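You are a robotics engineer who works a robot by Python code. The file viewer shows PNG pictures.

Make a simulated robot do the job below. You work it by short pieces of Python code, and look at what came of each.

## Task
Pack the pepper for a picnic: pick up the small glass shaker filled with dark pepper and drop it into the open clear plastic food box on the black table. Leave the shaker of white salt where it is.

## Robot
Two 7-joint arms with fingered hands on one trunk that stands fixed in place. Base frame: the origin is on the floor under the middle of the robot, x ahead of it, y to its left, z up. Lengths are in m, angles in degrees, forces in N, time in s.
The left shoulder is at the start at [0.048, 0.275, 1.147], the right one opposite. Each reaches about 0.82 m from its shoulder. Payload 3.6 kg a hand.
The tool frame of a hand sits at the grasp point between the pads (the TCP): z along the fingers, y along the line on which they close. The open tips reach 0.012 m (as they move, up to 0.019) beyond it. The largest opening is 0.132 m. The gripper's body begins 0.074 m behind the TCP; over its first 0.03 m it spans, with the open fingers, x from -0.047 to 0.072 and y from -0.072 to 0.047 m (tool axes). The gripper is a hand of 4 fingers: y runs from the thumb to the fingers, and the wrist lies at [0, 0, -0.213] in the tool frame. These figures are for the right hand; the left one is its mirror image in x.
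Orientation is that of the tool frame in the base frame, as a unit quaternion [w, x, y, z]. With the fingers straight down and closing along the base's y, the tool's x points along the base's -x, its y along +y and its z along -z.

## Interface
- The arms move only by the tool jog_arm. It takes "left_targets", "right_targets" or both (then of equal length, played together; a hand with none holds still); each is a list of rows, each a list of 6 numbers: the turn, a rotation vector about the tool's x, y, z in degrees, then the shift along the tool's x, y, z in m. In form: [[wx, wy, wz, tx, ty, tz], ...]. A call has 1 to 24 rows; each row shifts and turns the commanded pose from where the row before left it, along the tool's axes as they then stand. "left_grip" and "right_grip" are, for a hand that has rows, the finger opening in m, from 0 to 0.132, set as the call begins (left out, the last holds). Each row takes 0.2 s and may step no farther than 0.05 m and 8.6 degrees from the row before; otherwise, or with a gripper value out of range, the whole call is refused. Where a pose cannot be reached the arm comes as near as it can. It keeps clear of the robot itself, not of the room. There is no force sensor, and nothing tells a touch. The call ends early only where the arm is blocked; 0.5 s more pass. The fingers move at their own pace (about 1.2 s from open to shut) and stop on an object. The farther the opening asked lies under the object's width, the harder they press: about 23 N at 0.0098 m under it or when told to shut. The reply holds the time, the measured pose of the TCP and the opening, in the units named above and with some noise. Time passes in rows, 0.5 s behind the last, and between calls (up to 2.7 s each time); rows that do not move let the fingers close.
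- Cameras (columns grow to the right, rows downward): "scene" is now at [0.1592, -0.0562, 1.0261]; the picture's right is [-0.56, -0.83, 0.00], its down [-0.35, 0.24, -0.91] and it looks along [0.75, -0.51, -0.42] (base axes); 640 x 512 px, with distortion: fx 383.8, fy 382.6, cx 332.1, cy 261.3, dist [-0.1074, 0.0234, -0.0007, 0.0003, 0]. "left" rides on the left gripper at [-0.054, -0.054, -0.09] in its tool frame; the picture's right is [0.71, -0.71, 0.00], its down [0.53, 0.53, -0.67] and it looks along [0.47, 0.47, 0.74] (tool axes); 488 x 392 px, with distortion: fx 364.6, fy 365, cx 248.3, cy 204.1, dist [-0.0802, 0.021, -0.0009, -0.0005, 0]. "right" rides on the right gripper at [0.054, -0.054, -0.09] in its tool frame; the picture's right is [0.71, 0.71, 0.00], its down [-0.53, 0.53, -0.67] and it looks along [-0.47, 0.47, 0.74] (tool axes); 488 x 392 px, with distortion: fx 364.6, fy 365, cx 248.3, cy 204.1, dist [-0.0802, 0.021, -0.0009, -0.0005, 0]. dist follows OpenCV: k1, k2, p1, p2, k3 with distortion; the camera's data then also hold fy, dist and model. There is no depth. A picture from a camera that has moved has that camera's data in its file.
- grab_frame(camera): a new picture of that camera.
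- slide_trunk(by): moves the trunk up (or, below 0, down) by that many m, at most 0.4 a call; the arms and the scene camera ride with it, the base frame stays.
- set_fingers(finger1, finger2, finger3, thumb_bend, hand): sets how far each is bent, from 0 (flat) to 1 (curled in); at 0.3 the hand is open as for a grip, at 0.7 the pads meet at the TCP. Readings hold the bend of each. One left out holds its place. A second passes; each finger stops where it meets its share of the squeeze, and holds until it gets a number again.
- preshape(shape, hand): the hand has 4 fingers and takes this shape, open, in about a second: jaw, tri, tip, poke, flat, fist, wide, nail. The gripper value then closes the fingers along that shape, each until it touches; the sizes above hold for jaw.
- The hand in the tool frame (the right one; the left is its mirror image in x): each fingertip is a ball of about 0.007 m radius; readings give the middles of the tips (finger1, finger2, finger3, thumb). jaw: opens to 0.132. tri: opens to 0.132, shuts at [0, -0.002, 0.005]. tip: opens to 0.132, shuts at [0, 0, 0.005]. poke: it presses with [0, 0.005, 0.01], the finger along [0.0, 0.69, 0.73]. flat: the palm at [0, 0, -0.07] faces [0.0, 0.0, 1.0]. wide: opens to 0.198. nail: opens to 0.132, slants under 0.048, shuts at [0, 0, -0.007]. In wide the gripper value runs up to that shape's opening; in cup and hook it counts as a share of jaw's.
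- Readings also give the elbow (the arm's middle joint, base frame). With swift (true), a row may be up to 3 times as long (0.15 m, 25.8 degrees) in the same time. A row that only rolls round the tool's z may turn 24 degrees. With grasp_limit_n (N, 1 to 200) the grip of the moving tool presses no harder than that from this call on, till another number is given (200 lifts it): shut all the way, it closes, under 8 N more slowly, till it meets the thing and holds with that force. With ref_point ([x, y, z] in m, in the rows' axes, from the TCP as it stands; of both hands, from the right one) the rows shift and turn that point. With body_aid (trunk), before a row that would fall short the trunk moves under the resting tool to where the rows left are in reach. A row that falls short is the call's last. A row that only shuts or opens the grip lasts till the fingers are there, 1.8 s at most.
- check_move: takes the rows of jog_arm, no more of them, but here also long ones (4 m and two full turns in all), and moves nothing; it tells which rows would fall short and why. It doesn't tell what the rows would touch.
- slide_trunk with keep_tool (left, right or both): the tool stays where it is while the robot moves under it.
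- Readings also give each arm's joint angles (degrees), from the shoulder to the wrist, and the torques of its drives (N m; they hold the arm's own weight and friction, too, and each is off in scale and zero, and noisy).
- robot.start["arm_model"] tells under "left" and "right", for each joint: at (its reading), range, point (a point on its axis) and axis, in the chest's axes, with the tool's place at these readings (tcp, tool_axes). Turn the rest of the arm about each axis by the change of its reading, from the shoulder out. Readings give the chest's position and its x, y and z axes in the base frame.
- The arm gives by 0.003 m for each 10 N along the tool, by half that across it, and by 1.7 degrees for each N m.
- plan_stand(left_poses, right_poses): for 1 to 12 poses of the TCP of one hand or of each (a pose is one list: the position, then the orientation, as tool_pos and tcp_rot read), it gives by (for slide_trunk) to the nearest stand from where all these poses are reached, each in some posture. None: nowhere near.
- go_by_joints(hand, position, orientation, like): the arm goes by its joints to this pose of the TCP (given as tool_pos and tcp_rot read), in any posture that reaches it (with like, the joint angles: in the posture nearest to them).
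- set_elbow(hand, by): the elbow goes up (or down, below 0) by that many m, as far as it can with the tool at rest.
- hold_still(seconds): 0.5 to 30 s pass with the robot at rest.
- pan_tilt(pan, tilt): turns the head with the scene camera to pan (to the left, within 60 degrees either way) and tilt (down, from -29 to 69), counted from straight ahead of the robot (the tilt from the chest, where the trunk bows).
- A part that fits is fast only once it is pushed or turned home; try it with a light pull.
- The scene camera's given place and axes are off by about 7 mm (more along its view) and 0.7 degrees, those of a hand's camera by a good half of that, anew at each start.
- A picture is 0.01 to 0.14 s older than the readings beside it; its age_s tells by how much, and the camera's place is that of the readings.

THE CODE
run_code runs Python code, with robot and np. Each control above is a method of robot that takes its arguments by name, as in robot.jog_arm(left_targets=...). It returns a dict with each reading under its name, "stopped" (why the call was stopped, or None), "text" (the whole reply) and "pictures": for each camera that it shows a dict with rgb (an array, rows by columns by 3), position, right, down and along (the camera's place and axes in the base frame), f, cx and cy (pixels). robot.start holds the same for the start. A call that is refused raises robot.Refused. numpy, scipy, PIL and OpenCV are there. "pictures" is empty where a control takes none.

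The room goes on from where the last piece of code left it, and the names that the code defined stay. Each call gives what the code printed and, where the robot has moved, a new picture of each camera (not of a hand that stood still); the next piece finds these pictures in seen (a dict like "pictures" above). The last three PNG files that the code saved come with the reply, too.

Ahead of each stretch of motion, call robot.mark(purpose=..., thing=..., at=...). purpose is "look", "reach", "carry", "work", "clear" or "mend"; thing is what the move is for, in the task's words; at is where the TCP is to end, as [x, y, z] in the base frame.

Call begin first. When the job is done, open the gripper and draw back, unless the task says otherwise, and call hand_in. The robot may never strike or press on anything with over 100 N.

Request:
begin()

```text
The code runs in /workdir/runs/start0.
t: 0.0
left_tool_pos: [0.4167, -0.0494, 1.047]
left_tcp_rot: [0.0, 0.0, 1.0, 0.0]
left_gripper_width: 0.132
left_shape: jaw
left_bend: [0.3, 0.3, 0.3, 0.3]
left_fingertips: [[-0.0734, 0.0004, 0.0051], [-0.0003, 0.0733, 0.0057], [0.0729, 0.0002, 0.0055], [-0.0001, -0.0739, 0.0062]]
left_joint angles: [104.3, 18.4, -66.3, 78.2, -79.6, 98.6, -7.2]
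left_joint torques: [12.69, 3.54, 4.55, -2.35, -0.19, -0.04, 0.17]
left_elbow: [0.3508, 0.2315, 1.2144]
right_tool_pos: [0.2965, -0.3842, 1.0704]
right_tcp_rot: [-0.001, 0.0, 1.0, 0.0]
right_gripper_width: 0.132
right_shape: jaw
right_bend: [0.3, 0.3, 0.3, 0.3]
right_fingertips: [[0.0717, -0.0001, 0.0051], [0.0007, 0.0715, 0.0051], [-0.0727, 0.0, 0.0045], [0.0006, -0.0724, 0.0049]]
right_joint angles: [41.6, 98.2, -9.5, 128.1, -63.7, 105.1, 140.6]
right_joint torques: [7.15, 8.5, 4.49, -1.92, -0.01, 0.09, -0.04]
right_elbow: [0.0995, -0.5823, 1.1941]
trunk travel left (down, up): [-0.4, 0.276]
chest position: [0.0087, -0.001, 1.122]
chest axes: [[0.9992, 0.0002, -0.0388], [-0.0002, 1.0, 0.0001], [0.0388, -0.0001, 0.9992]]
head pan, tilt: [-34.4, 25.0]
at 0 s; pictures: scene, right, left
```

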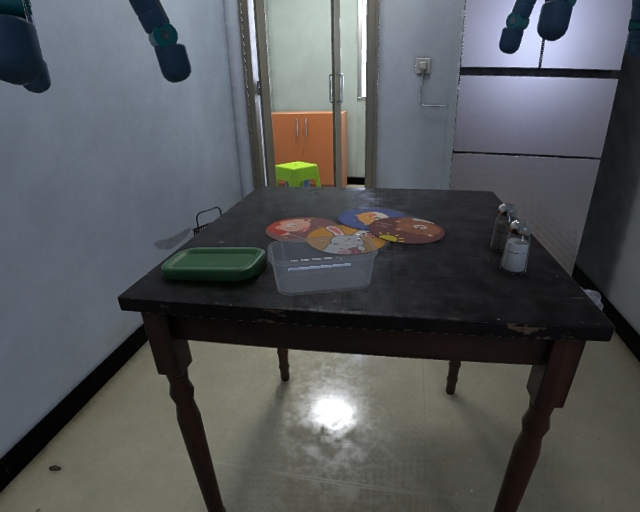

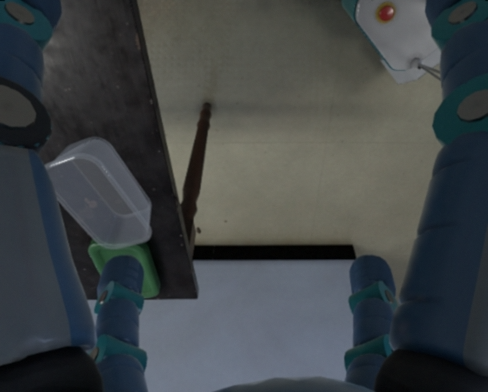

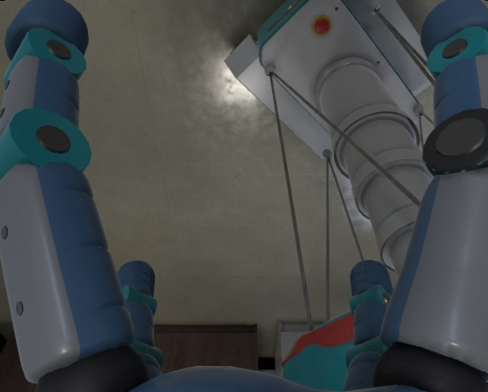

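```python
import cv2, json
from PIL import Image
S=robot.start
print(S.keys())
for k,p in S['pictures'].items():
    print(k,{a:(b if a!='rgb' else b.shape) for a,b in p.items()})
print(S['arm_model'])
im=S['pictures']['scene']['rgb']
Image.fromarray(im[185:295,470:560]).resize((900,1100),Image.BICUBIC).save('a.png')
Image.fromarray(im[180:350,100:420]).resize((1280,680),Image.BICUBIC).save('b.png')
```

```text
dict_keys(['stopped', 'text', 't', 'left_tool_pos', 'left_tcp_rot', 'left_gripper_width', 'left_shape', 'left_bend', 'left_fingertips', 'left_joint angles', 'left_joint torques', 'left_elbow', 'right_tool_pos', 'right_tcp_rot', 'right_gripper_width', 'right_shape', 'right_bend', 'right_fingertips', 'right_joint angles', 'right_joint torques', 'right_elbow', 'trunk travel left (down, up)', 'chest position', 'chest axes', 'head pan, tilt', 'pictures', 'arm_model'])
scene {'position': array([ 0.1592, -0.0562,  1.0261]), 'right': array([-5.642e-01, -8.256e-01,  4.000e-04]), 'down': array([-0.3501,  0.2388, -0.9058]), 'along': array([ 0.7477, -0.5112, -0.4238]), 'f': 383.8, 'cx': 332.1, 'cy': 261.3, 'fy': 382.6, 'dist': array([-0.1074,  0.0234, -0.0007,  0.0003,  0.    ]), 'model': 'radial', 'age_s': 0.122, 'rgb': (512, 640, 3)}
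right {'position': array([ 0.2421, -0.4403,  1.1586]), 'right': array([-7.076e-01,  7.066e-01,  7.000e-04]), 'down': array([0.5269, 0.5269, 0.6668]), 'along': array([ 0.4708,  0.4722, -0.7452]), 'f': 364.6, 'cx': 248.3, 'cy': 204.1, 'fy': 365.0, 'dist': array([-0.0802,  0.021 , -0.0009, -0.0005,  0.    ]), 'model': 'radial', 'age_s': 0.125, 'rgb': (392, 488, 3)}
left {'position': array([ 0.4698, -0.1016,  1.1373]), 'right': array([-7.068e-01, -7.074e-01, -2.000e-04]), 'down': array([-0.526 ,  0.5253,  0.6689]), 'along': array([-0.4731,  0.4728, -0.7434]), 'f': 364.6, 'cx': 248.3, 'cy': 204.1, 'fy': 365.0, 'dist': array([-0.0802,  0.021 , -0.0009, -0.0005,  0.    ]), 'model': 'radial', 'age_s': 0.131, 'rgb': (392, 488, 3)}
{'left': {'at': [104.3, 18.42, -66.28, 78.23, -79.59, 98.57, -7.23], 'range': [[-66.0, 170.0], [-23.0, 147.0], [-147.0, 147.0], [2.0, 144.0], [-164.0, 164.0], [-115.0, 115.0], [-172.0, 172.0]], 'point': [[0.0191, 0.2146, 0.0015], [0.0385, 0.2753, 0.0254], [0.1292, 0.2704, 0.0482], [0.3384, 0.23, 0.1044], [0.3775, 0.144, 0.1249], [0.4007, -0.0481, 0.155], [0.4029, -0.0481, 0.1]], 'axis': [[0.0002, -0.9554, -0.2955], [-0.2477, -0.2863, 0.9256], [-0.9686, 0.0524, -0.243], [0.2353, -0.1228, -0.9641], [-0.1188, 0.9809, -0.1539], [0.9913, 0.1261, 0.0385], [-0.0388, 0.0001, 0.9993]], 'slides': [False, False, False, False, False, False, False], 'tcp': [0.409, -0.0481, -0.0577], 'tool_axes': [[-0.9992, -0.0003, -0.0388], [-0.0003, 1.0, -0.0001], [0.0388, -0.0001, -0.9993]]}, 'right': {'at': [41.6, 98.19, -9.54, 128.08, -63.73, 105.08, 140.62], 'range': [[-66.0, 170.0], [-23.0, 147.0], [-147.0, 147.0], [2.0, 144.0], [-164.0, 164.0], [-115.0, 115.0], [-172.0, 172.0]], 'point': [[0.0191, -0.2145, 0.0015], [0.0324, -0.281, 0.0063], [0.0421, -0.3726, 0.0232], [0.0894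, -0.5809, 0.0772], [0.1625, -0.5313, 0.1165], [0.2803, -0.3851, 0.172], [0.2825, -0.3851, 0.1171]], 'axis': [[-0.0002, -0.9553, 0.2956], [-0.7473, -0.1962, -0.6348], [0.1037, -0.9781, 0.1802], [-0.5234, 0.1004, 0.8462], [0.6018, 0.7466, 0.2836], [-0.7726, 0.6342, -0.03], [0.0387, -0.0001, -0.9993]], 'slides': [False, False, False, False, False, False, False], 'tcp': [0.2886, -0.3851, -0.0407], 'tool_axes': [[-0.9993, -0.0003, -0.0387], [-0.0003, 1.0, -0.0001], [0.0387, -0.0001, -0.9993]]}}
at 0 s; pictures: a.png, b.png
```

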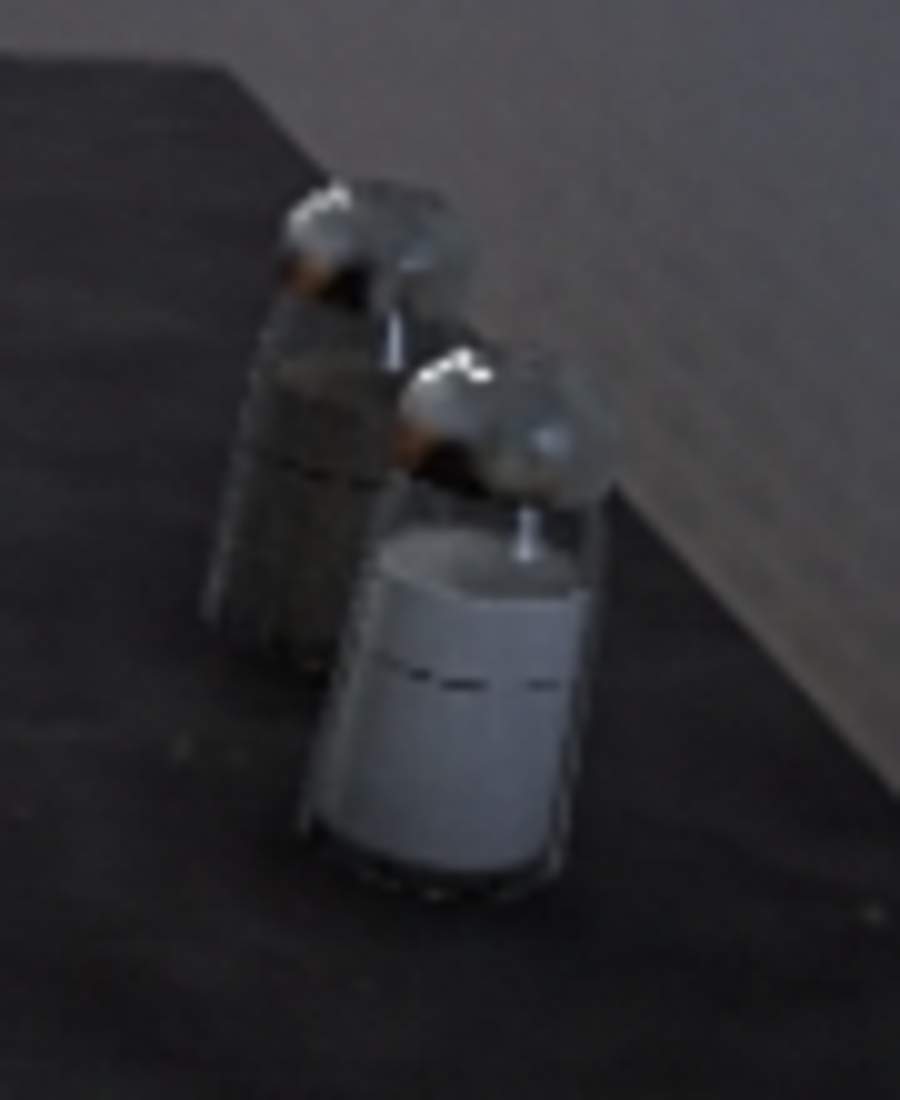

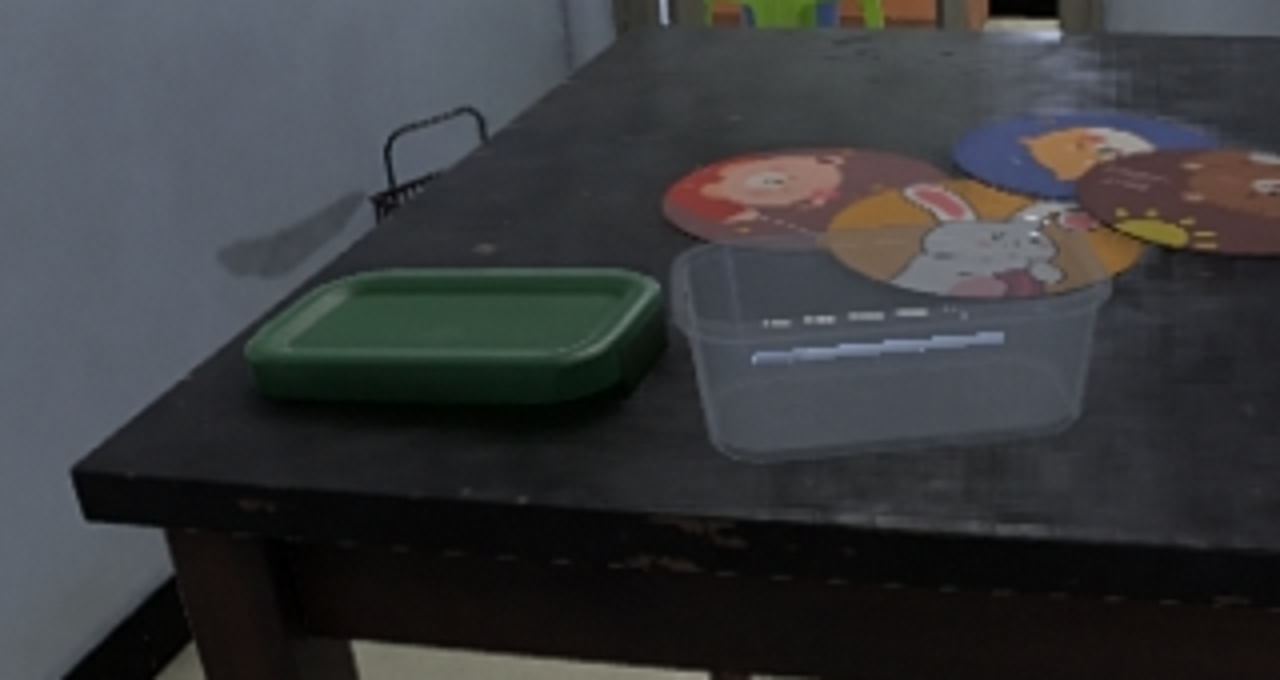

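```python
from scipy.spatial.transform import Rotation as Rot
def Kd(p): return np.array([[p['f'],0,p['cx']],[0,p.get('fy',p['f']),p['cy']],[0,0,1.]]), np.array(p['dist'],float)
def ray(p,u,v):
    K,d=Kd(p)
    x,y=cv2.undistortPointsIter(np.array([[[u,v]]],float),K,d,None,None,(cv2.TERM_CRITERIA_COUNT|cv2.TERM_CRITERIA_EPS,100,1e-9))[0,0]
    r=x*np.array(p['right'])+y*np.array(p['down'])+np.array(p['along'])
    return np.array(p['position']), r/np.linalg.norm(r)
def onz(p,u,v,z):
    o,r=ray(p,u,v); return o+r*(z-o[2])/r[2]
def proj(p,X):
    K,d=Kd(p); X=np.atleast_2d(X)-p['position']
    C=np.c_[X@p['right'],X@p['down'],X@p['along']]
    return cv2.projectPoints(C,np.zeros(3),np.zeros(3),K,d)[0][:,0]
def tri(*obs):
    A=np.zeros((3,3));b=np.zeros(3);rs=[]
    for p,u,v in obs:
        o,r=ray(p,u,v);M=np.eye(3)-np.outer(r,r);A+=M;b+=M@o;rs.append((o,M))
    X=np.linalg.solve(A,b)
    return X,[float(np.linalg.norm(M@(X-o))) for o,M in rs]
def crop(p,x0,y0,x1,y1,s,name,g=1.0):
    im=p['rgb'][y0:y1,x0:x1].astype(float)/255
    im=(255*im**g).astype(np.uint8)
    Image.fromarray(im).resize(((x1-x0)*s,(y1-y0)*s),Image.BICUBIC).save(name)
np.set_printoptions(precision=4,suppress=True)
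P0=S['pictures']
sc=P0['scene'];rc=P0['right']
print(tri((sc,118,297),(rc,198,298)))
crop(rc,30,120,230,320,5,'a.png',0.7)
fr=[robot.grab_frame(camera='scene') for i in range(6)]
print(fr[0].keys())
```

```text
(array([ 0.7658, -0.0615,  0.7305]), [0.0028069959234303934, 0.0028069959234305556])
dict_keys(['stopped', 'text', 'taken', 'pictures'])
at 0 s; pictures: a.png
```

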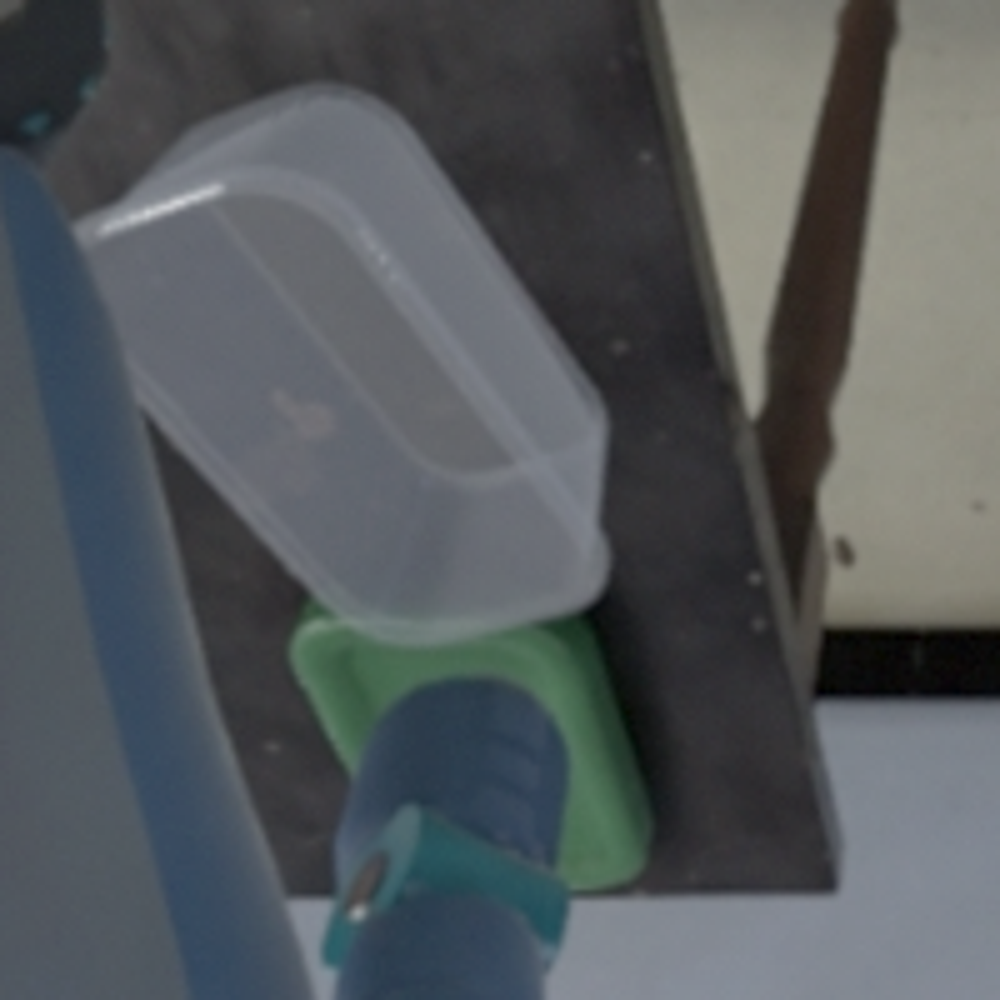

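```python
def avg(cam,n=10):
    fr=[robot.grab_frame(camera=cam)['pictures'][cam] for i in range(n)]
    p=dict(fr[-1]); p['rgb']=np.mean([f['rgb'].astype(float) for f in fr],0).round().astype(np.uint8)
    for k in ['position','right','down','along']: p[k]=np.mean([f[k] for f in fr],0)
    return p
sa=avg('scene')
crop(sa,470,185,560,295,10,'a.png',0.6)
crop(sa,250,215,400,305,8,'b.png',0.6)
for z in (0.72,0.73,0.74):
    print(z)
    for n,(u,v) in dict(FL=(118,297),FR=(615,326),BL=(256,187.5),BR=(492.5,191.5),saltfront=(513,274.5),saltmid=(513.5,269),pepfront=(499.5,252.5),pepmid=(501,248)).items():
        print(n,onz(sa,u,v,z))
# specks
print(tri((sc,100+465/4,180+492/4),(rc,30+758/5,120+624/5)))
print(tri((sc,100+522/4,180+499/4),(rc,30+755/5,120+578/5)))
print(tri((sc,100+485/4,180+248/4),(rc,30+272/5,120+746/5)))
```

```text
0.72
FL [ 0.7811 -0.0627  0.72  ]
FR [ 0.2857 -0.6378  0.72  ]
BL [ 1.3063 -0.5412  0.72  ]
BR [ 0.8462 -1.1472  0.72  ]
saltfront [ 0.4701 -0.6615  0.72  ]
saltmid [ 0.4825 -0.6829  0.72  ]
pepfront [ 0.5431 -0.7287  0.72  ]
pepmid [ 0.5552 -0.7523  0.72  ]
0.73
FL [ 0.7608 -0.0625  0.73  ]
FR [ 0.2816 -0.6188  0.73  ]
BL [ 1.2688 -0.5253  0.73  ]
BR [ 0.8237 -1.1115  0.73  ]
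saltfront [ 0.46   -0.6417  0.73  ]
saltmid [ 0.472  -0.6624  0.73  ]
pepfront [ 0.5305 -0.7067  0.73  ]
pepmid [ 0.5423 -0.7295  0.73  ]
0.74
FL [ 0.7405 -0.0623  0.74  ]
FR [ 0.2775 -0.5998  0.74  ]
BL [ 1.2313 -0.5095  0.74  ]
BR [ 0.8013 -1.0759  0.74  ]
saltfront [ 0.4498 -0.6219  0.74  ]
saltmid [ 0.4614 -0.642   0.74  ]
pepfront [ 0.518  -0.6847  0.74  ]
pepmid [ 0.5293 -0.7068  0.74  ]
(array([ 0.6587, -0.1869,  0.7319]), [0.0024536763646246483, 0.0024536763646246574])
(array([ 0.6401, -0.2024,  0.7328]), [0.002284564651119582, 0.002284564651119533])
(array([ 0.8529, -0.2706,  0.7377]), [0.006633758685880734, 0.006633758685880993])
at 0 s; pictures: a.png, b.png
```

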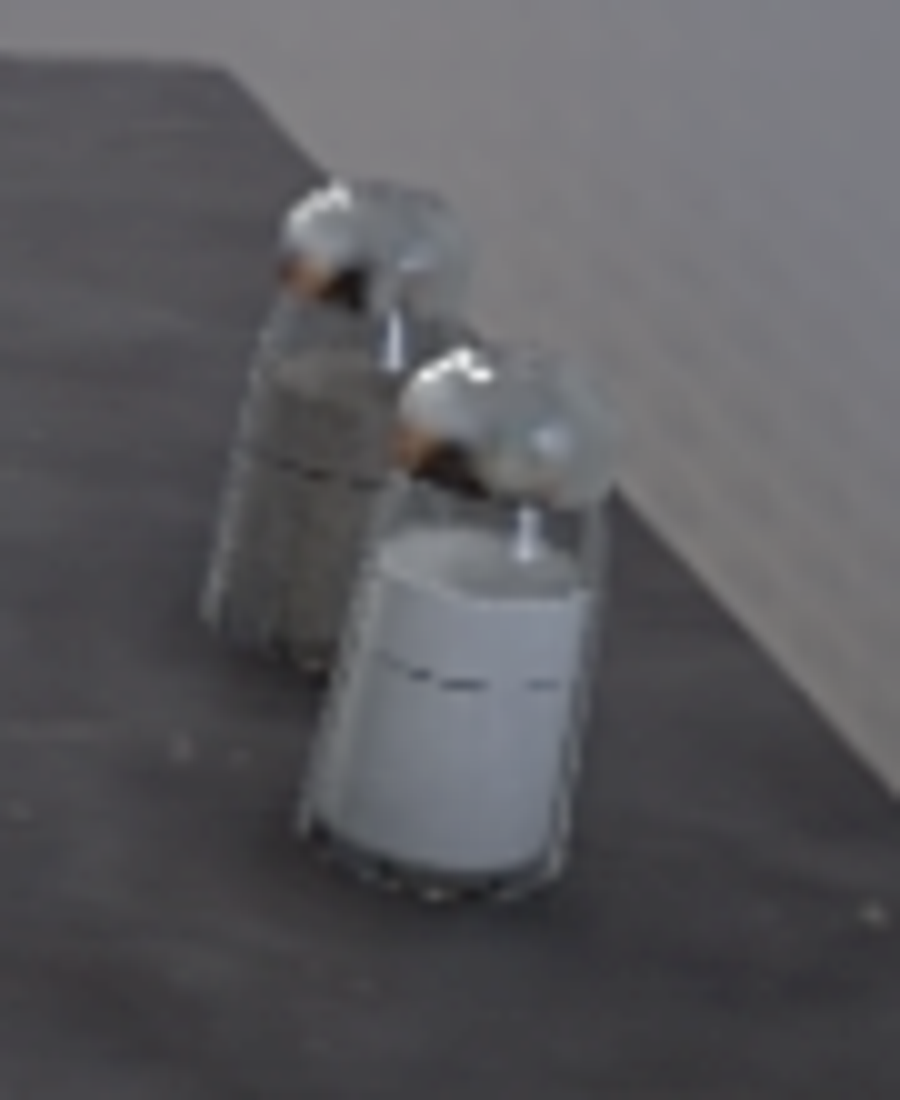

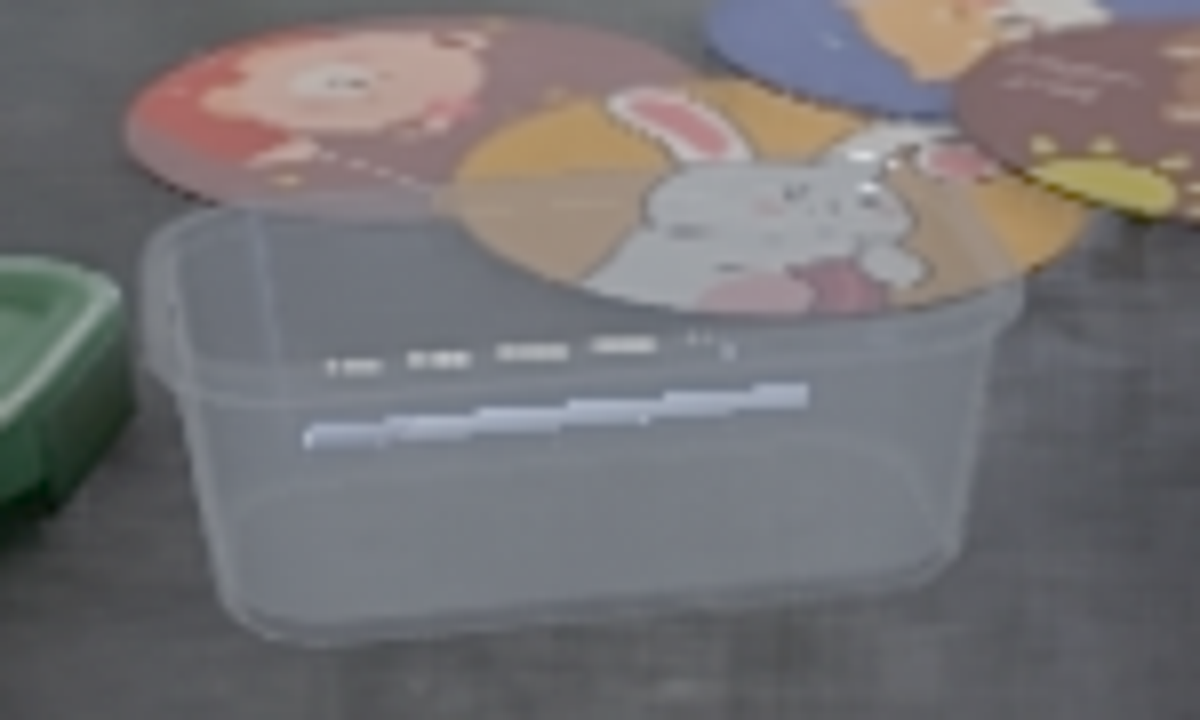

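```python
from scipy.optimize import least_squares
ra=avg('right')
ZT=0.731
def rr(cx,cy,yaw,a,b,r,z,n=400):
    pts=[]
    for k,(sx,sy) in enumerate([(1,1),(-1,1),(-1,-1),(1,-1)]):
        for t in np.linspace(k*np.pi/2,(k+1)*np.pi/2,12):
            pts.append([sx*(a-r)+r*np.cos(t),sy*(b-r)+r*np.sin(t)])
    pts=np.array(pts+[pts[0]])
    s=np.r_[0,np.cumsum(np.linalg.norm(np.diff(pts,axis=0),axis=1))]
    t=np.linspace(0,s[-1],n)
    pts=np.c_[np.interp(t,s,pts[:,0]),np.interp(t,s,pts[:,1])]
    c,sn=np.cos(yaw),np.sin(yaw)
    return np.c_[cx+c*pts[:,0]-sn*pts[:,1],cy+sn*pts[:,0]+c*pts[:,1],np.full(n,z)]
def pd(Q,q):
    A=Q[:-1];B=Q[1:];d=B-A
    t=np.clip(((q-A)*d).sum(1)/((d*d).sum(1)+1e-12),0,1)
    return np.linalg.norm(A+t[:,None]*d-q,axis=1).min()
f1=lambda L:[(250+x/8-.5,215+y/8-.5) for x,y in L]
f2=lambda L:[(30+x/5-.5,120+y/5-.5) for x,y in L]
sb=f1([(320,645),(500,628),(700,606),(900,585),(240,620),(955,555),(330,475),(600,448),(800,430)])
st=f1([(230,205),(600,172),(850,153),(145,255),(1020,275),(330,366),(620,345),(960,190),(150,330)])
rb=f2([(330,85),(410,140),(500,265),(590,385),(230,120),(250,250),(400,430),(470,482)])
rt=f2([(240,182),(120,225),(360,245),(500,440),(600,575),(420,645),(520,620),(300,575),(170,425)])
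def res(v):
    cx,cy,yaw,a,b,A,B,h=v
    Bo=rr(cx,cy,yaw,a,b,0.02,ZT);T=rr(cx,cy,yaw,A,B,0.025,ZT+h)
    out=[]
    for p,L,C in((sa,sb,Bo),(sa,st,T),(ra,rb,Bo),(ra,rt,T)):
        Q=proj(p,C); out+=[pd(Q,np.array(q)) for q in L]
    return out
o=least_squares(res,[0.62,-0.37,1.1,0.075,0.05,0.085,0.06,0.06],x_scale=[.01,.01,.1,.01,.01,.01,.01,.01]);print(o.x,np.degrees(o.x[2]),np.round(o.fun,1))
box=o.x
def overlay(p,curves,x0,y0,x1,y1,s,name,g=0.7):
    im=p['rgb'][y0:y1,x0:x1].astype(float)/255
    im=cv2.resize((255*im**g).astype(np.uint8),None,fx=s,fy=s,interpolation=cv2.INTER_CUBIC)
    for C in curves:
        Q=((proj(p,C)+.5-[x0,y0])*s)
        cv2.polylines(im,[Q.round().astype(np.int32)],False,(255,255,0),1)
    Image.fromarray(im).save(name)
cx,cy,yaw,a,b,A,B,h=box
cur=[rr(cx,cy,yaw,a,b,0.02,ZT),rr(cx,cy,yaw,A,B,0.025,ZT+h)]
overlay(sa,cur,250,215,400,305,8,'a.png');overlay(ra,cur,30,120,230,320,5,'b.png')
def circ(x,y,r,z): 
    t=np.linspace(0,2*np.pi,60);return np.c_[x+r*np.cos(t),y+r*np.sin(t),np.full(60,z)]
cur=[]
for x,y in((0.469,-0.658),(0.540,-0.725)):
    cur+=[circ(x,y,0.022,ZT),circ(x,y,0.02,ZT+0.06),circ(x,y,0.018,ZT+0.075),circ(x,y,0.004,ZT+0.09)]
overlay(sa,cur,470,185,560,295,10,'c.png')
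```

```text
[ 0.6228 -0.3519  1.1512  0.0719  0.0342  0.0819  0.0437  0.0634] 65.9593826728509 [0.6 0.8 1.3 1.1 1.2 2.  1.4 2.1 2.3 0.9 0.1 0.6 0.2 1.3 0.3 0.2 0.9 0.1
 0.2 0.3 0.1 0.3 1.4 0.9 0.8 1.5 0.2 1.6 1.4 0.9 1.  0.1 0.4 0.2 1.6]
at 0 s; pictures: a.png, b.png, c.png
```

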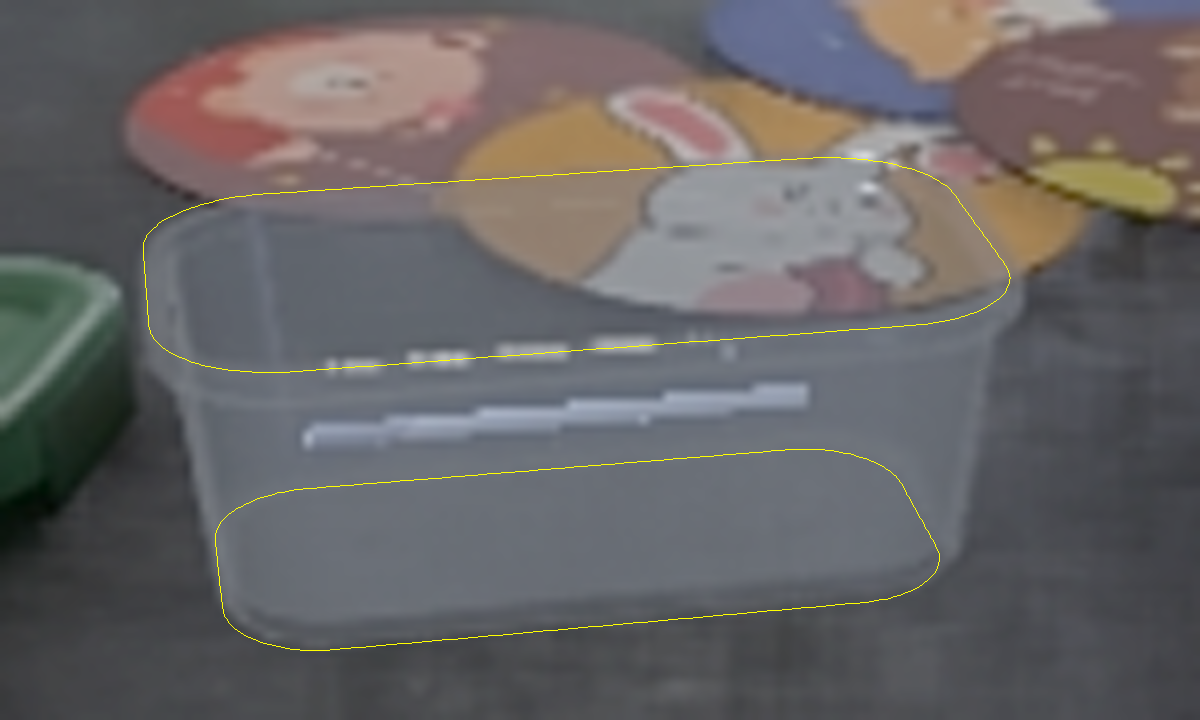

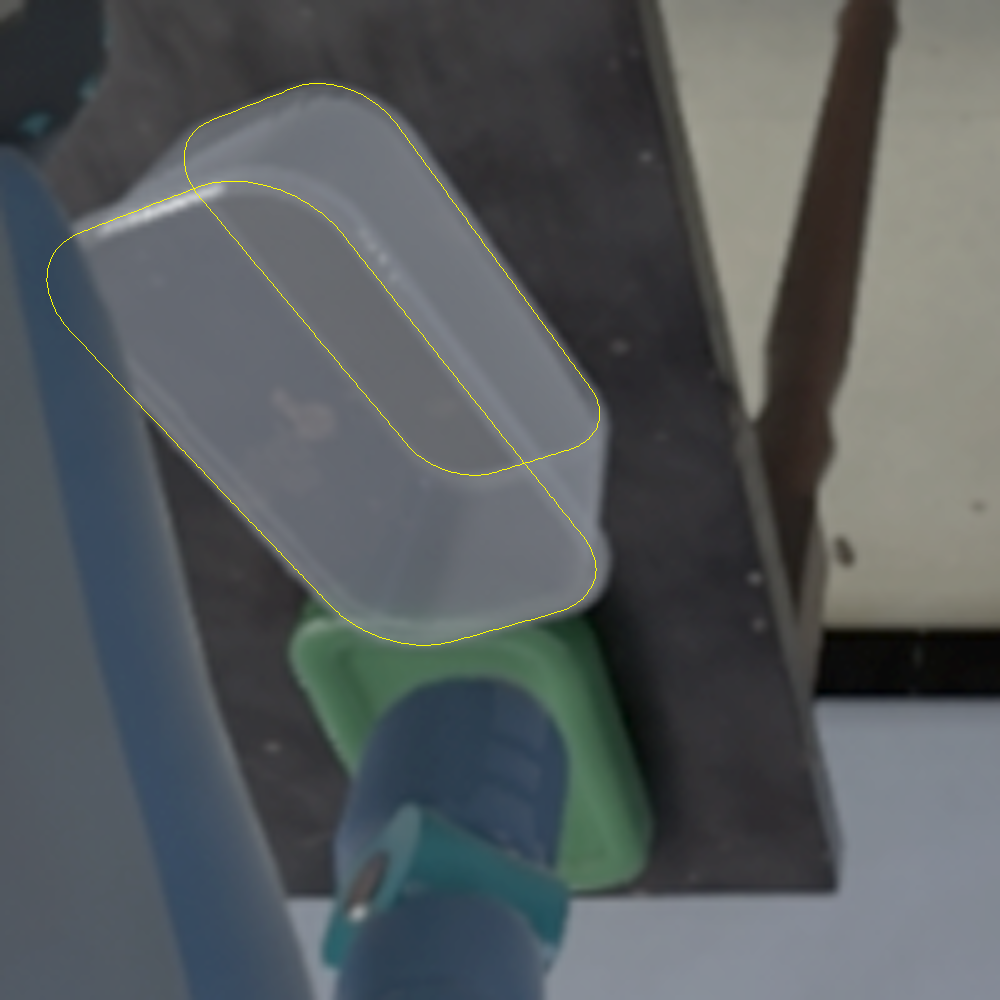

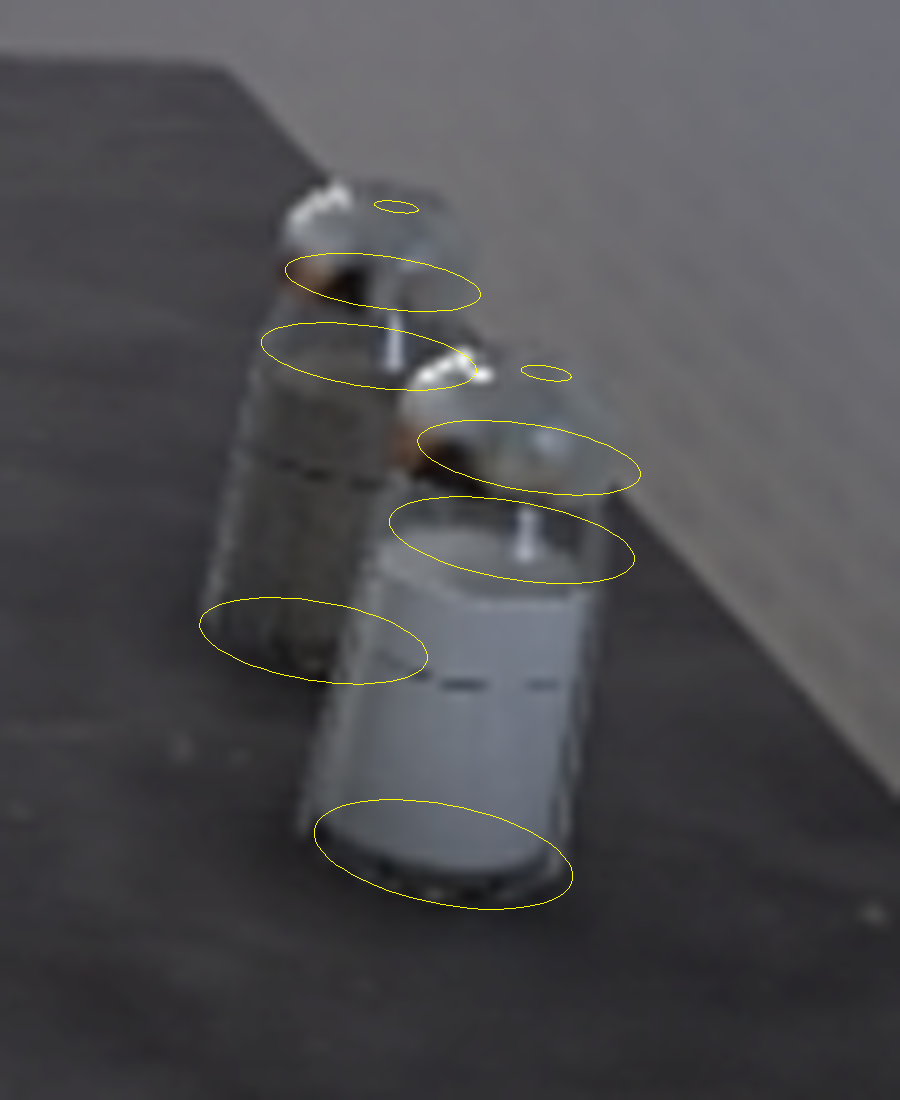

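```python
def q2R(q): return Rot.from_quat([q[1],q[2],q[3],q[0]])
def R2q(R): x,y,z,w=R.as_quat(); return [float(w),float(x),float(y),float(z)]
R0=q2R([0,0,1,0])
def ori(yaw,tilt=0,az=0):
    # fingers lean by tilt toward azimuth az
    ax=np.array([np.sin(np.radians(az)),-np.cos(np.radians(az)),0])
    return Rot.from_rotvec(ax*np.radians(tilt))*Rot.from_euler('z',yaw,degrees=True)*R0
pep=np.array([0.540,-0.725,0.80]);bx=np.array([0.623,-0.352,0.805])
for tilt in (0,10,20,30,45):
    for yaw in (0,-90,90,180):
        R=ori(yaw,tilt,-43)
        r=robot.plan_stand(right_poses=[list(map(float,pep))+R2q(R),list(map(float,pep+[0,0,0.1]))+R2q(R)])
        print(tilt,yaw,r['text'] if isinstance(r,dict) else r)
```

```text
0 0 by: None
0 -90 by: None
0 90 by: None
0 180 by: None
10 0 by: None
10 -90 by: None
10 90 by: None
10 180 by: None
20 0 by: None
20 -90 by: None
20 90 by: None
20 180 by: None
30 0 by: -0.1
30 -90 by: -0.1
30 90 by: -0.1
30 180 by: -0.1
45 0 by: -0.2
45 -90 by: -0.2
45 90 by: -0.2
45 180 by: -0.2
at 0 s; pictures: scene
```

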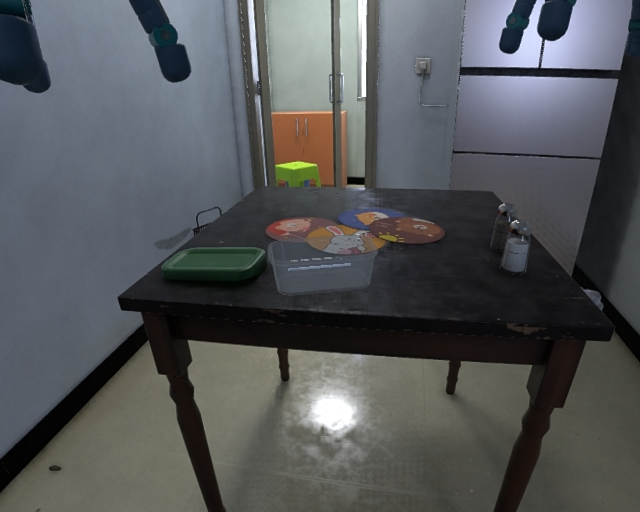

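```python
AM=S['arm_model']['right']
at=np.array(AM['at']);PT=np.array(AM['point']);AX=np.array(AM['axis']);RG=np.array(AM['range'])
AX/=np.linalg.norm(AX,axis=1)[:,None]
def fk(q,chest=None,caxes=None):
    R=np.eye(3);t=np.zeros(3);pts=[]
    for i in range(7):
        pts.append(R@PT[i]+t)
        Ri=Rot.from_rotvec(AX[i]*np.radians(q[i]-at[i])).as_matrix()
        t=R@(PT[i]-Ri@PT[i])+t;R=R@Ri
    p=R@np.array(AM['tcp'])+t;Rt=R@np.array(AM['tool_axes']).T
    C=np.array(S['chest axes'] if caxes is None else caxes).T;c=np.array(S['chest position'] if chest is None else chest)
    return C@p+c,C@Rt,np.array(pts)@C.T+c
p,Rt,pts=fk(at);print(p,Rt,pts)
print([np.linalg.norm(pts[i+1]-pts[i]) for i in range(6)])
for az in (-90,-75,-60,-43,-30,-15,0,15):
    out=[]
    for tilt in (20,24,27,30,35,40,50):
        R=ori(az+43,tilt,az)
        r=robot.plan_stand(right_poses=[list(map(float,pep))+R2q(R)])
        out.append((tilt,r['text']))
    print(az,out)
```

```text
[ 0.2956 -0.386   1.0701] [[-1.     -0.0005 -0.0001]
 [-0.0005  1.      0.    ]
 [ 0.0001  0.     -1.    ]] [[ 0.0279 -0.2155  1.1227]
 [ 0.0414 -0.282   1.127 ]
 [ 0.0517 -0.3736  1.1435]
 [ 0.1011 -0.5819  1.1956]
 [ 0.1757 -0.5323  1.232 ]
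 [ 0.2955 -0.3861  1.2829]
 [ 0.2956 -0.3861  1.228 ]]
[np.float64(0.06798656509784345), np.float64(0.09364964304268591), np.float64(0.22032237259065834), np.float64(0.09668275837276938), np.float64(0.19577968081428393), np.float64(0.05494148254982649)]
-90 [(20, 'by: None'), (24, 'by: None'), (27, 'by: None'), (30, 'by: None'), (35, 'by: -0.2'), (40, 'by: -0.2'), (50, 'by: -0.3')]
-75 [(20, 'by: None'), (24, 'by: None'), (27, 'by: -0.2'), (30, 'by: -0.2'), (35, 'by: -0.2'), (40, 'by: -0.2'), (50, 'by: -0.3')]
-60 [(20, 'by: None'), (24, 'by: -0.2'), (27, 'by: -0.2'), (30, 'by: -0.2'), (35, 'by: -0.2'), (40, 'by: -0.2'), (50, 'by: -0.3')]
-43 [(20, 'by: None'), (24, 'by: -0.2'), (27, 'by: -0.2'), (30, 'by: -0.2'), (35, 'by: -0.2'), (40, 'by: -0.2'), (50, 'by: -0.2')]
-30 [(20, 'by: None'), (24, 'by: -0.2'), (27, 'by: -0.2'), (30, 'by: -0.2'), (35, 'by: -0.2'), (40, 'by: -0.2'), (50, 'by: -0.2')]
-15 [(20, 'by: None'), (24, 'by: None'), (27, 'by: -0.2'), (30, 'by: -0.2'), (35, 'by: -0.2'), (40, 'by: -0.2'), (50, 'by: -0.2')]
0 [(20, 'by: None'), (24, 'by: None'), (27, 'by: None'), (30, 'by: None'), (35, 'by: -0.2'), (40, 'by: -0.2'), (50, 'by: -0.2')]
15 [(20, 'by: None'), (24, 'by: None'), (27, 'by: None'), (30, 'by: None'), (35, 'by: None'), (40, 'by: None'), (50, 'by: None')]
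at 0 s; pictures: scene
```

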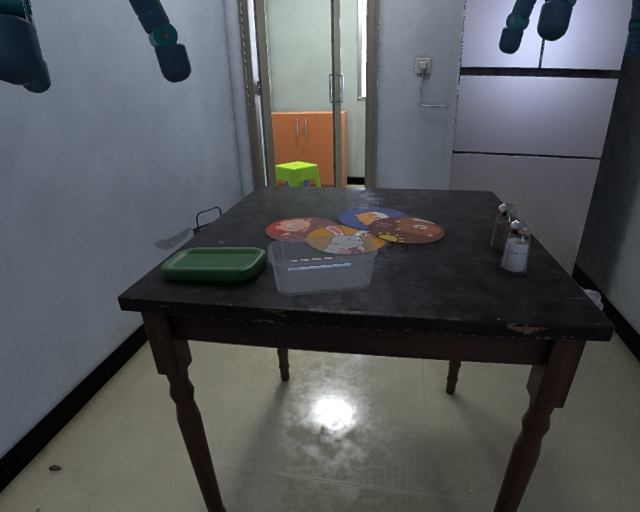

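```python
def ik(pos,R,q0,dz=0,chest=None,caxes=None):
    c=np.array(S['chest position'])+[0,0,dz] if chest is None else chest
    def f(q):
        p,Rt,_=fk(q,c,caxes)
        return np.r_[(p-pos)*1000,Rot.from_matrix(Rt@R.as_matrix().T).as_rotvec()*200,(q-q0)*0.003]
    o=least_squares(f,np.clip(q0,RG[:,0]+2.1,RG[:,1]-2.1),bounds=(RG[:,0]+2,RG[:,1]-2))
    return o.x,np.linalg.norm(o.fun[:6])
for dz in (0,-0.1,-0.15,-0.2):
    for tilt in (22,26,30):
        q,e=ik(pep,ori(0,tilt,-43),at,dz);print(dz,tilt,q.round(0),round(e,1),fk(q,np.array(S['chest position'])+[0,0,dz])[2][3])
def rows_between(p0,Ra,p1,Rb,n):
    rows=[];pp=np.array(p0);Rp=Ra;d=(Ra.inv()*Rb).as_rotvec()
    for i in range(1,n+1):
        p=np.array(p0)+(np.array(p1)-p0)*i/n;R=Ra*Rot.from_rotvec(d*i/n)
        rows.append([float(v) for v in np.r_[np.degrees((Rp.inv()*R).as_rotvec()),Rp.inv().apply(p-pp)]]);pp=p;Rp=R
    return rows
p0=np.array(S['right_tool_pos']);Rs=q2R(S['right_tcp_rot'])
for tilt in (28,32):
    Rg=ori(0,tilt,-43)
    r=robot.check_move(right_targets=rows_between(p0,Rs,pep+[0,0,0.1],Rg,10)+rows_between(pep+[0,0,0.1],Rg,pep,Rg,4));print(r['text'])
crop(sa,0,0,220,110,5,'a.png',0.5);crop(sa,470,0,640,80,6,'b.png',0.5)
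```

```text
0 22 [  54.   59.  -46.   21. -105.   57.   62.] 0.0 [ 0.2536 -0.503   1.0578]
0 26 [  48.   64.  -45.   36. -109.   55.   72.] 0.0 [ 0.223  -0.5265  1.0524]
0 30 [  43.   67.  -44.   44. -113.   51.   79.] 0.0 [ 0.2044 -0.5385  1.0501]
-0.1 22 [  56.   70.  -43.   38. -108.   70.   69.] 0.0 [ 0.226  -0.535   1.0018]
-0.1 26 [  51.   73.  -41.   47. -110.   66.   75.] 0.0 [ 0.2056 -0.5478  0.9978]
-0.1 30 [  47.   75.  -40.   54. -113.   63.   81.] 0.0 [ 0.1892 -0.5567  0.9956]
-0.15 22 [  61.   72.  -43.   39. -109.   75.   69.] 0.0 [ 0.2261 -0.5367  0.9749]
-0.15 26 [  56.   75.  -40.   48. -110.   72.   74.] 0.0 [ 0.2056 -0.5497  0.9697]
-0.15 30 [  51.   78.  -39.   55. -112.   68.   79.] 0.0 [ 0.1888 -0.5588  0.9667]
-0.2 22 [  68.   73.  -44.   37. -110.   80.   67.] 0.0 [ 0.232  -0.5322  0.9495]
-0.2 26 [  62.   77.  -41.   46. -111.   77.   72.] 0.0 [ 0.2105 -0.5469  0.942 ]
-0.2 30 [  57.   79.  -38.   54. -112.   74.   77.] 0.0 [ 0.1929 -0.557   0.9374]
every row is in reach
right fingertips at the last pose, as now bent (base frame): [[0.474, -0.732, 0.771], [0.546, -0.659, 0.773], [0.609, -0.723, 0.821], [0.537, -0.797, 0.819]]
every row is in reach
right fingertips at the last pose, as now bent (base frame): [[0.476, -0.733, 0.768], [0.547, -0.661, 0.77], [0.608, -0.722, 0.824], [0.536, -0.796, 0.822]]
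at 0 s; pictures: scene, a.png, b.png
```

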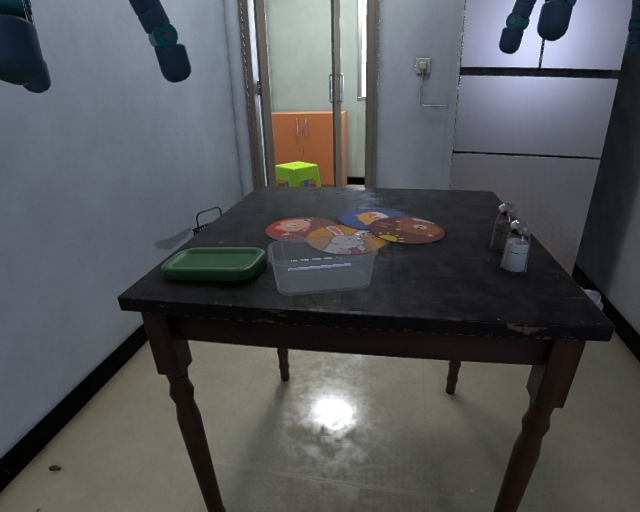

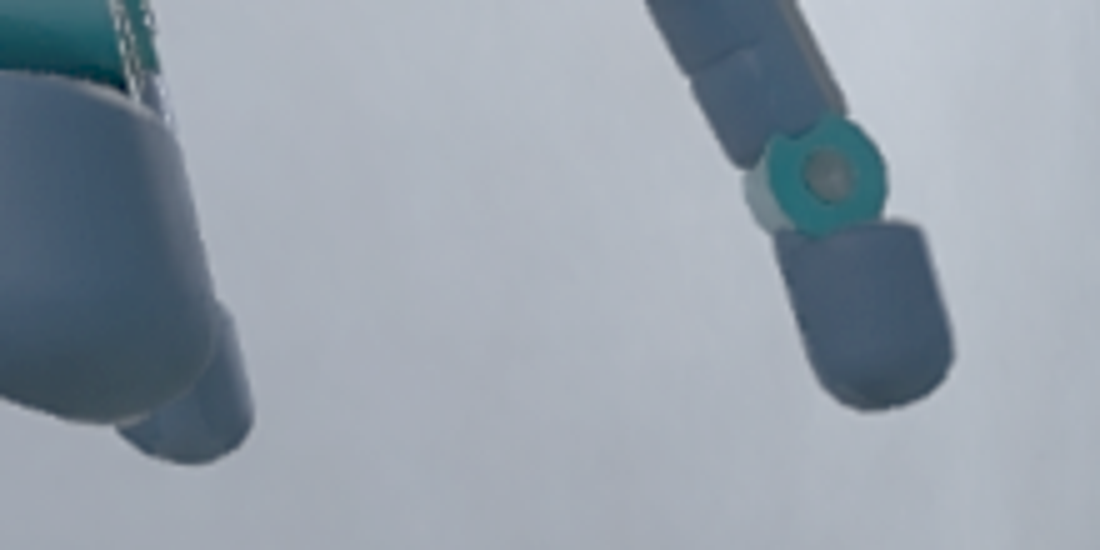

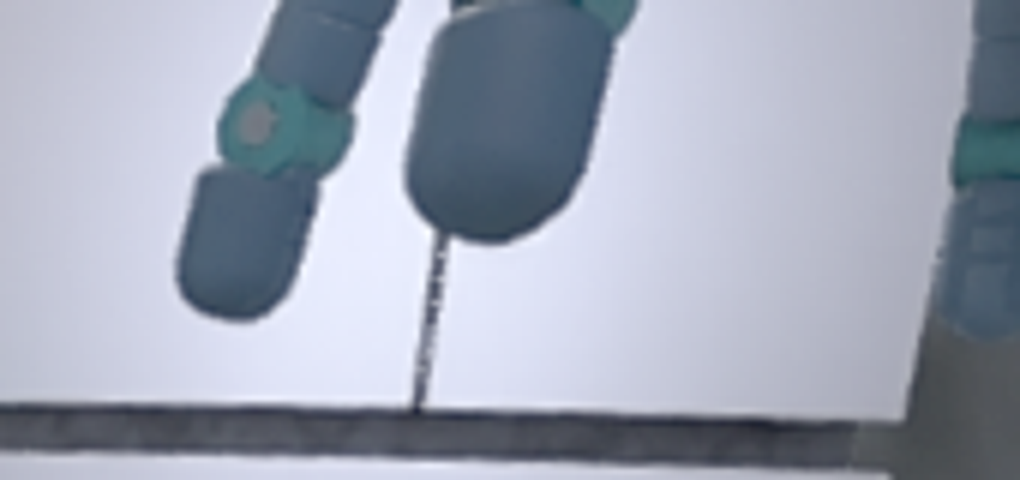

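```python
for tilt in (16,18,20,22,24):
    Rg=ori(0,tilt,-43);Rb=Rot.from_euler('z',20,degrees=True)*Rg
    up=pep+[0,0,0.1]
    rows=rows_between(p0,Rs,up,Rg,8)+rows_between(up,Rg,pep,Rg,3)+rows_between(pep,Rg,up,Rg,2)+rows_between(up,Rg,bx+[0,0,0.1],Rb,6)+rows_between(bx+[0,0,0.1],Rb,bx,Rb,2)
    r=robot.check_move(right_targets=rows);print(tilt,r['text'])
for dz in (0,-0.05,-0.1,-0.15):
    print(dz,[(t,round(ik(pep,ori(0,t,-43),at,dz)[1],1)) for t in (14,16,18,20,22)])
```

```text
16 right hand would fall short: row 8, 9, 10, 11, 12, 13 (row 8: the arm is stretched; short by 0.005 m and 0.0 degrees; another posture of the arm reaches the last pose; with body_aid the robot looks for a place from which the rows are in reach)
right fingertips at the last pose, as now bent (base frame): [[0.558, -0.378, 0.786], [0.601, -0.286, 0.788], [0.69, -0.328, 0.816], [0.647, -0.421, 0.815]]
18 right hand would fall short: row 10, 11 (row 10: the arm is stretched; short by 0.021 m and 0.0 degrees; another posture of the arm reaches the last pose; with body_aid the robot looks for a place from which the rows are in reach)
right fingertips at the last pose, as now bent (base frame): [[0.559, -0.379, 0.785], [0.602, -0.287, 0.786], [0.69, -0.328, 0.818], [0.647, -0.421, 0.817]]
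20 right hand would fall short: row 11 (row 11: the arm is stretched; short by 0.017 m and 0.0 degrees; another posture of the arm reaches the last pose; with body_aid the robot looks for a place from which the rows are in reach)
right fingertips at the last pose, as now bent (base frame): [[0.56, -0.379, 0.783], [0.602, -0.287, 0.784], [0.689, -0.327, 0.819], [0.647, -0.421, 0.818]]
22 every row is in reach
right fingertips at the last pose, as now bent (base frame): [[0.56, -0.38, 0.781], [0.603, -0.287, 0.782], [0.689, -0.327, 0.821], [0.646, -0.421, 0.82]]
24 every row is in reach
right fingertips at the last pose, as now bent (base frame): [[0.561, -0.38, 0.779], [0.604, -0.288, 0.781], [0.688, -0.327, 0.822], [0.645, -0.421, 0.821]]
0 [(14, np.float64(16.8)), (16, np.float64(12.0)), (18, np.float64(7.3)), (20, np.float64(2.7)), (22, np.float64(0.0))]
-0.05 [(14, np.float64(10.6)), (16, np.float64(5.7)), (18, np.float64(0.9)), (20, np.float64(0.0)), (22, np.float64(0.0))]
-0.1 [(14, np.float64(7.4)), (16, np.float64(2.4)), (18, np.float64(0.0)), (20, np.float64(0.0)), (22, np.float64(0.0))]
-0.15 [(14, np.float64(7.0)), (16, np.float64(2.0)), (18, np.float64(0.0)), (20, np.float64(0.0)), (22, np.float64(0.0))]
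at 0 s; pictures: scene
```

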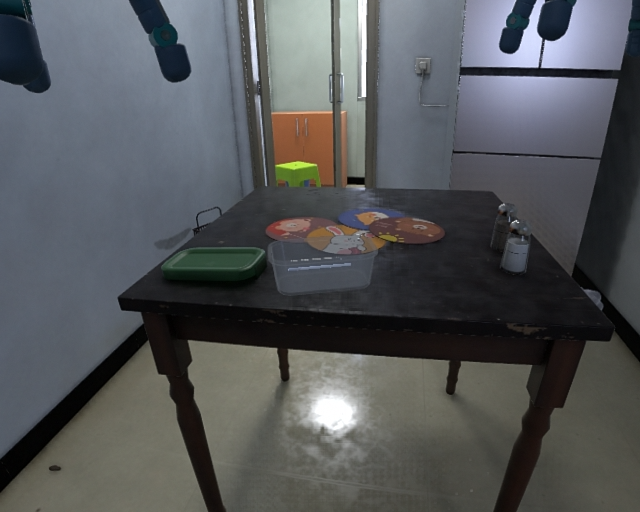

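```python
def ease(n):
    w=np.minimum(1,np.minimum(np.arange(1,n+1),np.arange(n,0,-1))/2.5); return np.cumsum(w)/w.sum()
def rows_from(p0,Ra,poses):
    rows=[];pp=np.array(p0);Rp=Ra
    for p,R in poses:
        rows.append([float(v) for v in np.r_[np.degrees((Rp.inv()*R).as_rotvec()),Rp.inv().apply(p-pp)]]);pp=p;Rp=R
    return rows
def line(p0,Ra,p1,Rb,n):
    d=(Ra.inv()*Rb).as_rotvec()
    return [(np.array(p0)+(np.array(p1)-p0)*s,Ra*Rot.from_rotvec(d*s)) for s in ease(n)]
Rg=ori(2,25,-43)
pre=pep-0.09*Rg.apply([0,0,1])+[0,0,0.01]
cp=np.array([0.296,-0.385,1.0703]);cR=R0
rows=rows_from(cp,cR,line(cp,cR,pre,Rg,12))
print(pre,np.abs(np.array(rows)).max(0))
print(robot.check_move(right_targets=rows)['text'])
robot.mark(purpose='reach',thing='pepper shaker',at=[float(v) for v in pre])
r=robot.jog_arm(right_targets=rows,right_grip=0.09);print(r['text'])
cp,cR=pre,Rg
```

```text
[ 0.5122 -0.6991  0.8916] [1.6699 1.7293 0.1892 0.02   0.0296 0.0283]
every row is in reach
right fingertips at the last pose, as now bent (base frame): [[0.445, -0.706, 0.866], [0.514, -0.632, 0.866], [0.582, -0.695, 0.909], [0.512, -0.77, 0.909]]
t: 3.7
left_tool_pos: [0.4158, -0.0495, 1.0479]
left_tcp_rot: [-0.001, 0.0, 1.0, 0.0]
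left_gripper_width: 0.132
left_shape: jaw
left_bend: [0.3, 0.3, 0.3, 0.3]
left_fingertips: [[-0.0734, 0.0004, 0.0051], [-0.0003, 0.0733, 0.0057], [0.0729, 0.0002, 0.0055], [-0.0001, -0.0739, 0.0062]]
left_joint angles: [104.2, 18.3, -66.3, 78.1, -79.6, 98.5, -7.3]
left_joint torques: [12.89, 3.77, 4.63, -2.18, -0.18, -0.02, 0.12]
left_elbow: [0.3508, 0.2315, 1.2144]
right_tool_pos: [0.5121, -0.6988, 0.8917]
right_tcp_rot: [0.155, -0.016, 0.976, -0.15]
right_gripper_width: 0.0897
right_shape: jaw
right_bend: [0.43, 0.43, 0.43, 0.43]
right_fingertips: [[0.0509, 0.0005, 0.006], [-0.0007, 0.0509, 0.0054], [-0.0513, -0.0006, 0.006], [0.0002, -0.052, 0.0061]]
right_joint angles: [38.5, 76.8, -30.0, 63.4, -113.7, 70.4, 81.8]
right_joint torques: [11.57, 12.68, 5.04, 1.38, -0.18, -0.09, -0.03]
right_elbow: [0.1671, -0.5655, 1.0862]
right joints allow a turn about the tool's z of: [90.0, -250.0]
trunk travel left (down, up): [-0.4, 0.276]
chest position: [0.0088, -0.001, 1.1224]
chest axes: [[0.9992, 0.0001, -0.0388], [-0.0001, 1.0, 0.0001], [0.0388, -0.0001, 0.9992]]
head pan, tilt: [-34.4, 25.0]
at 4 s; pictures: scene, right
```

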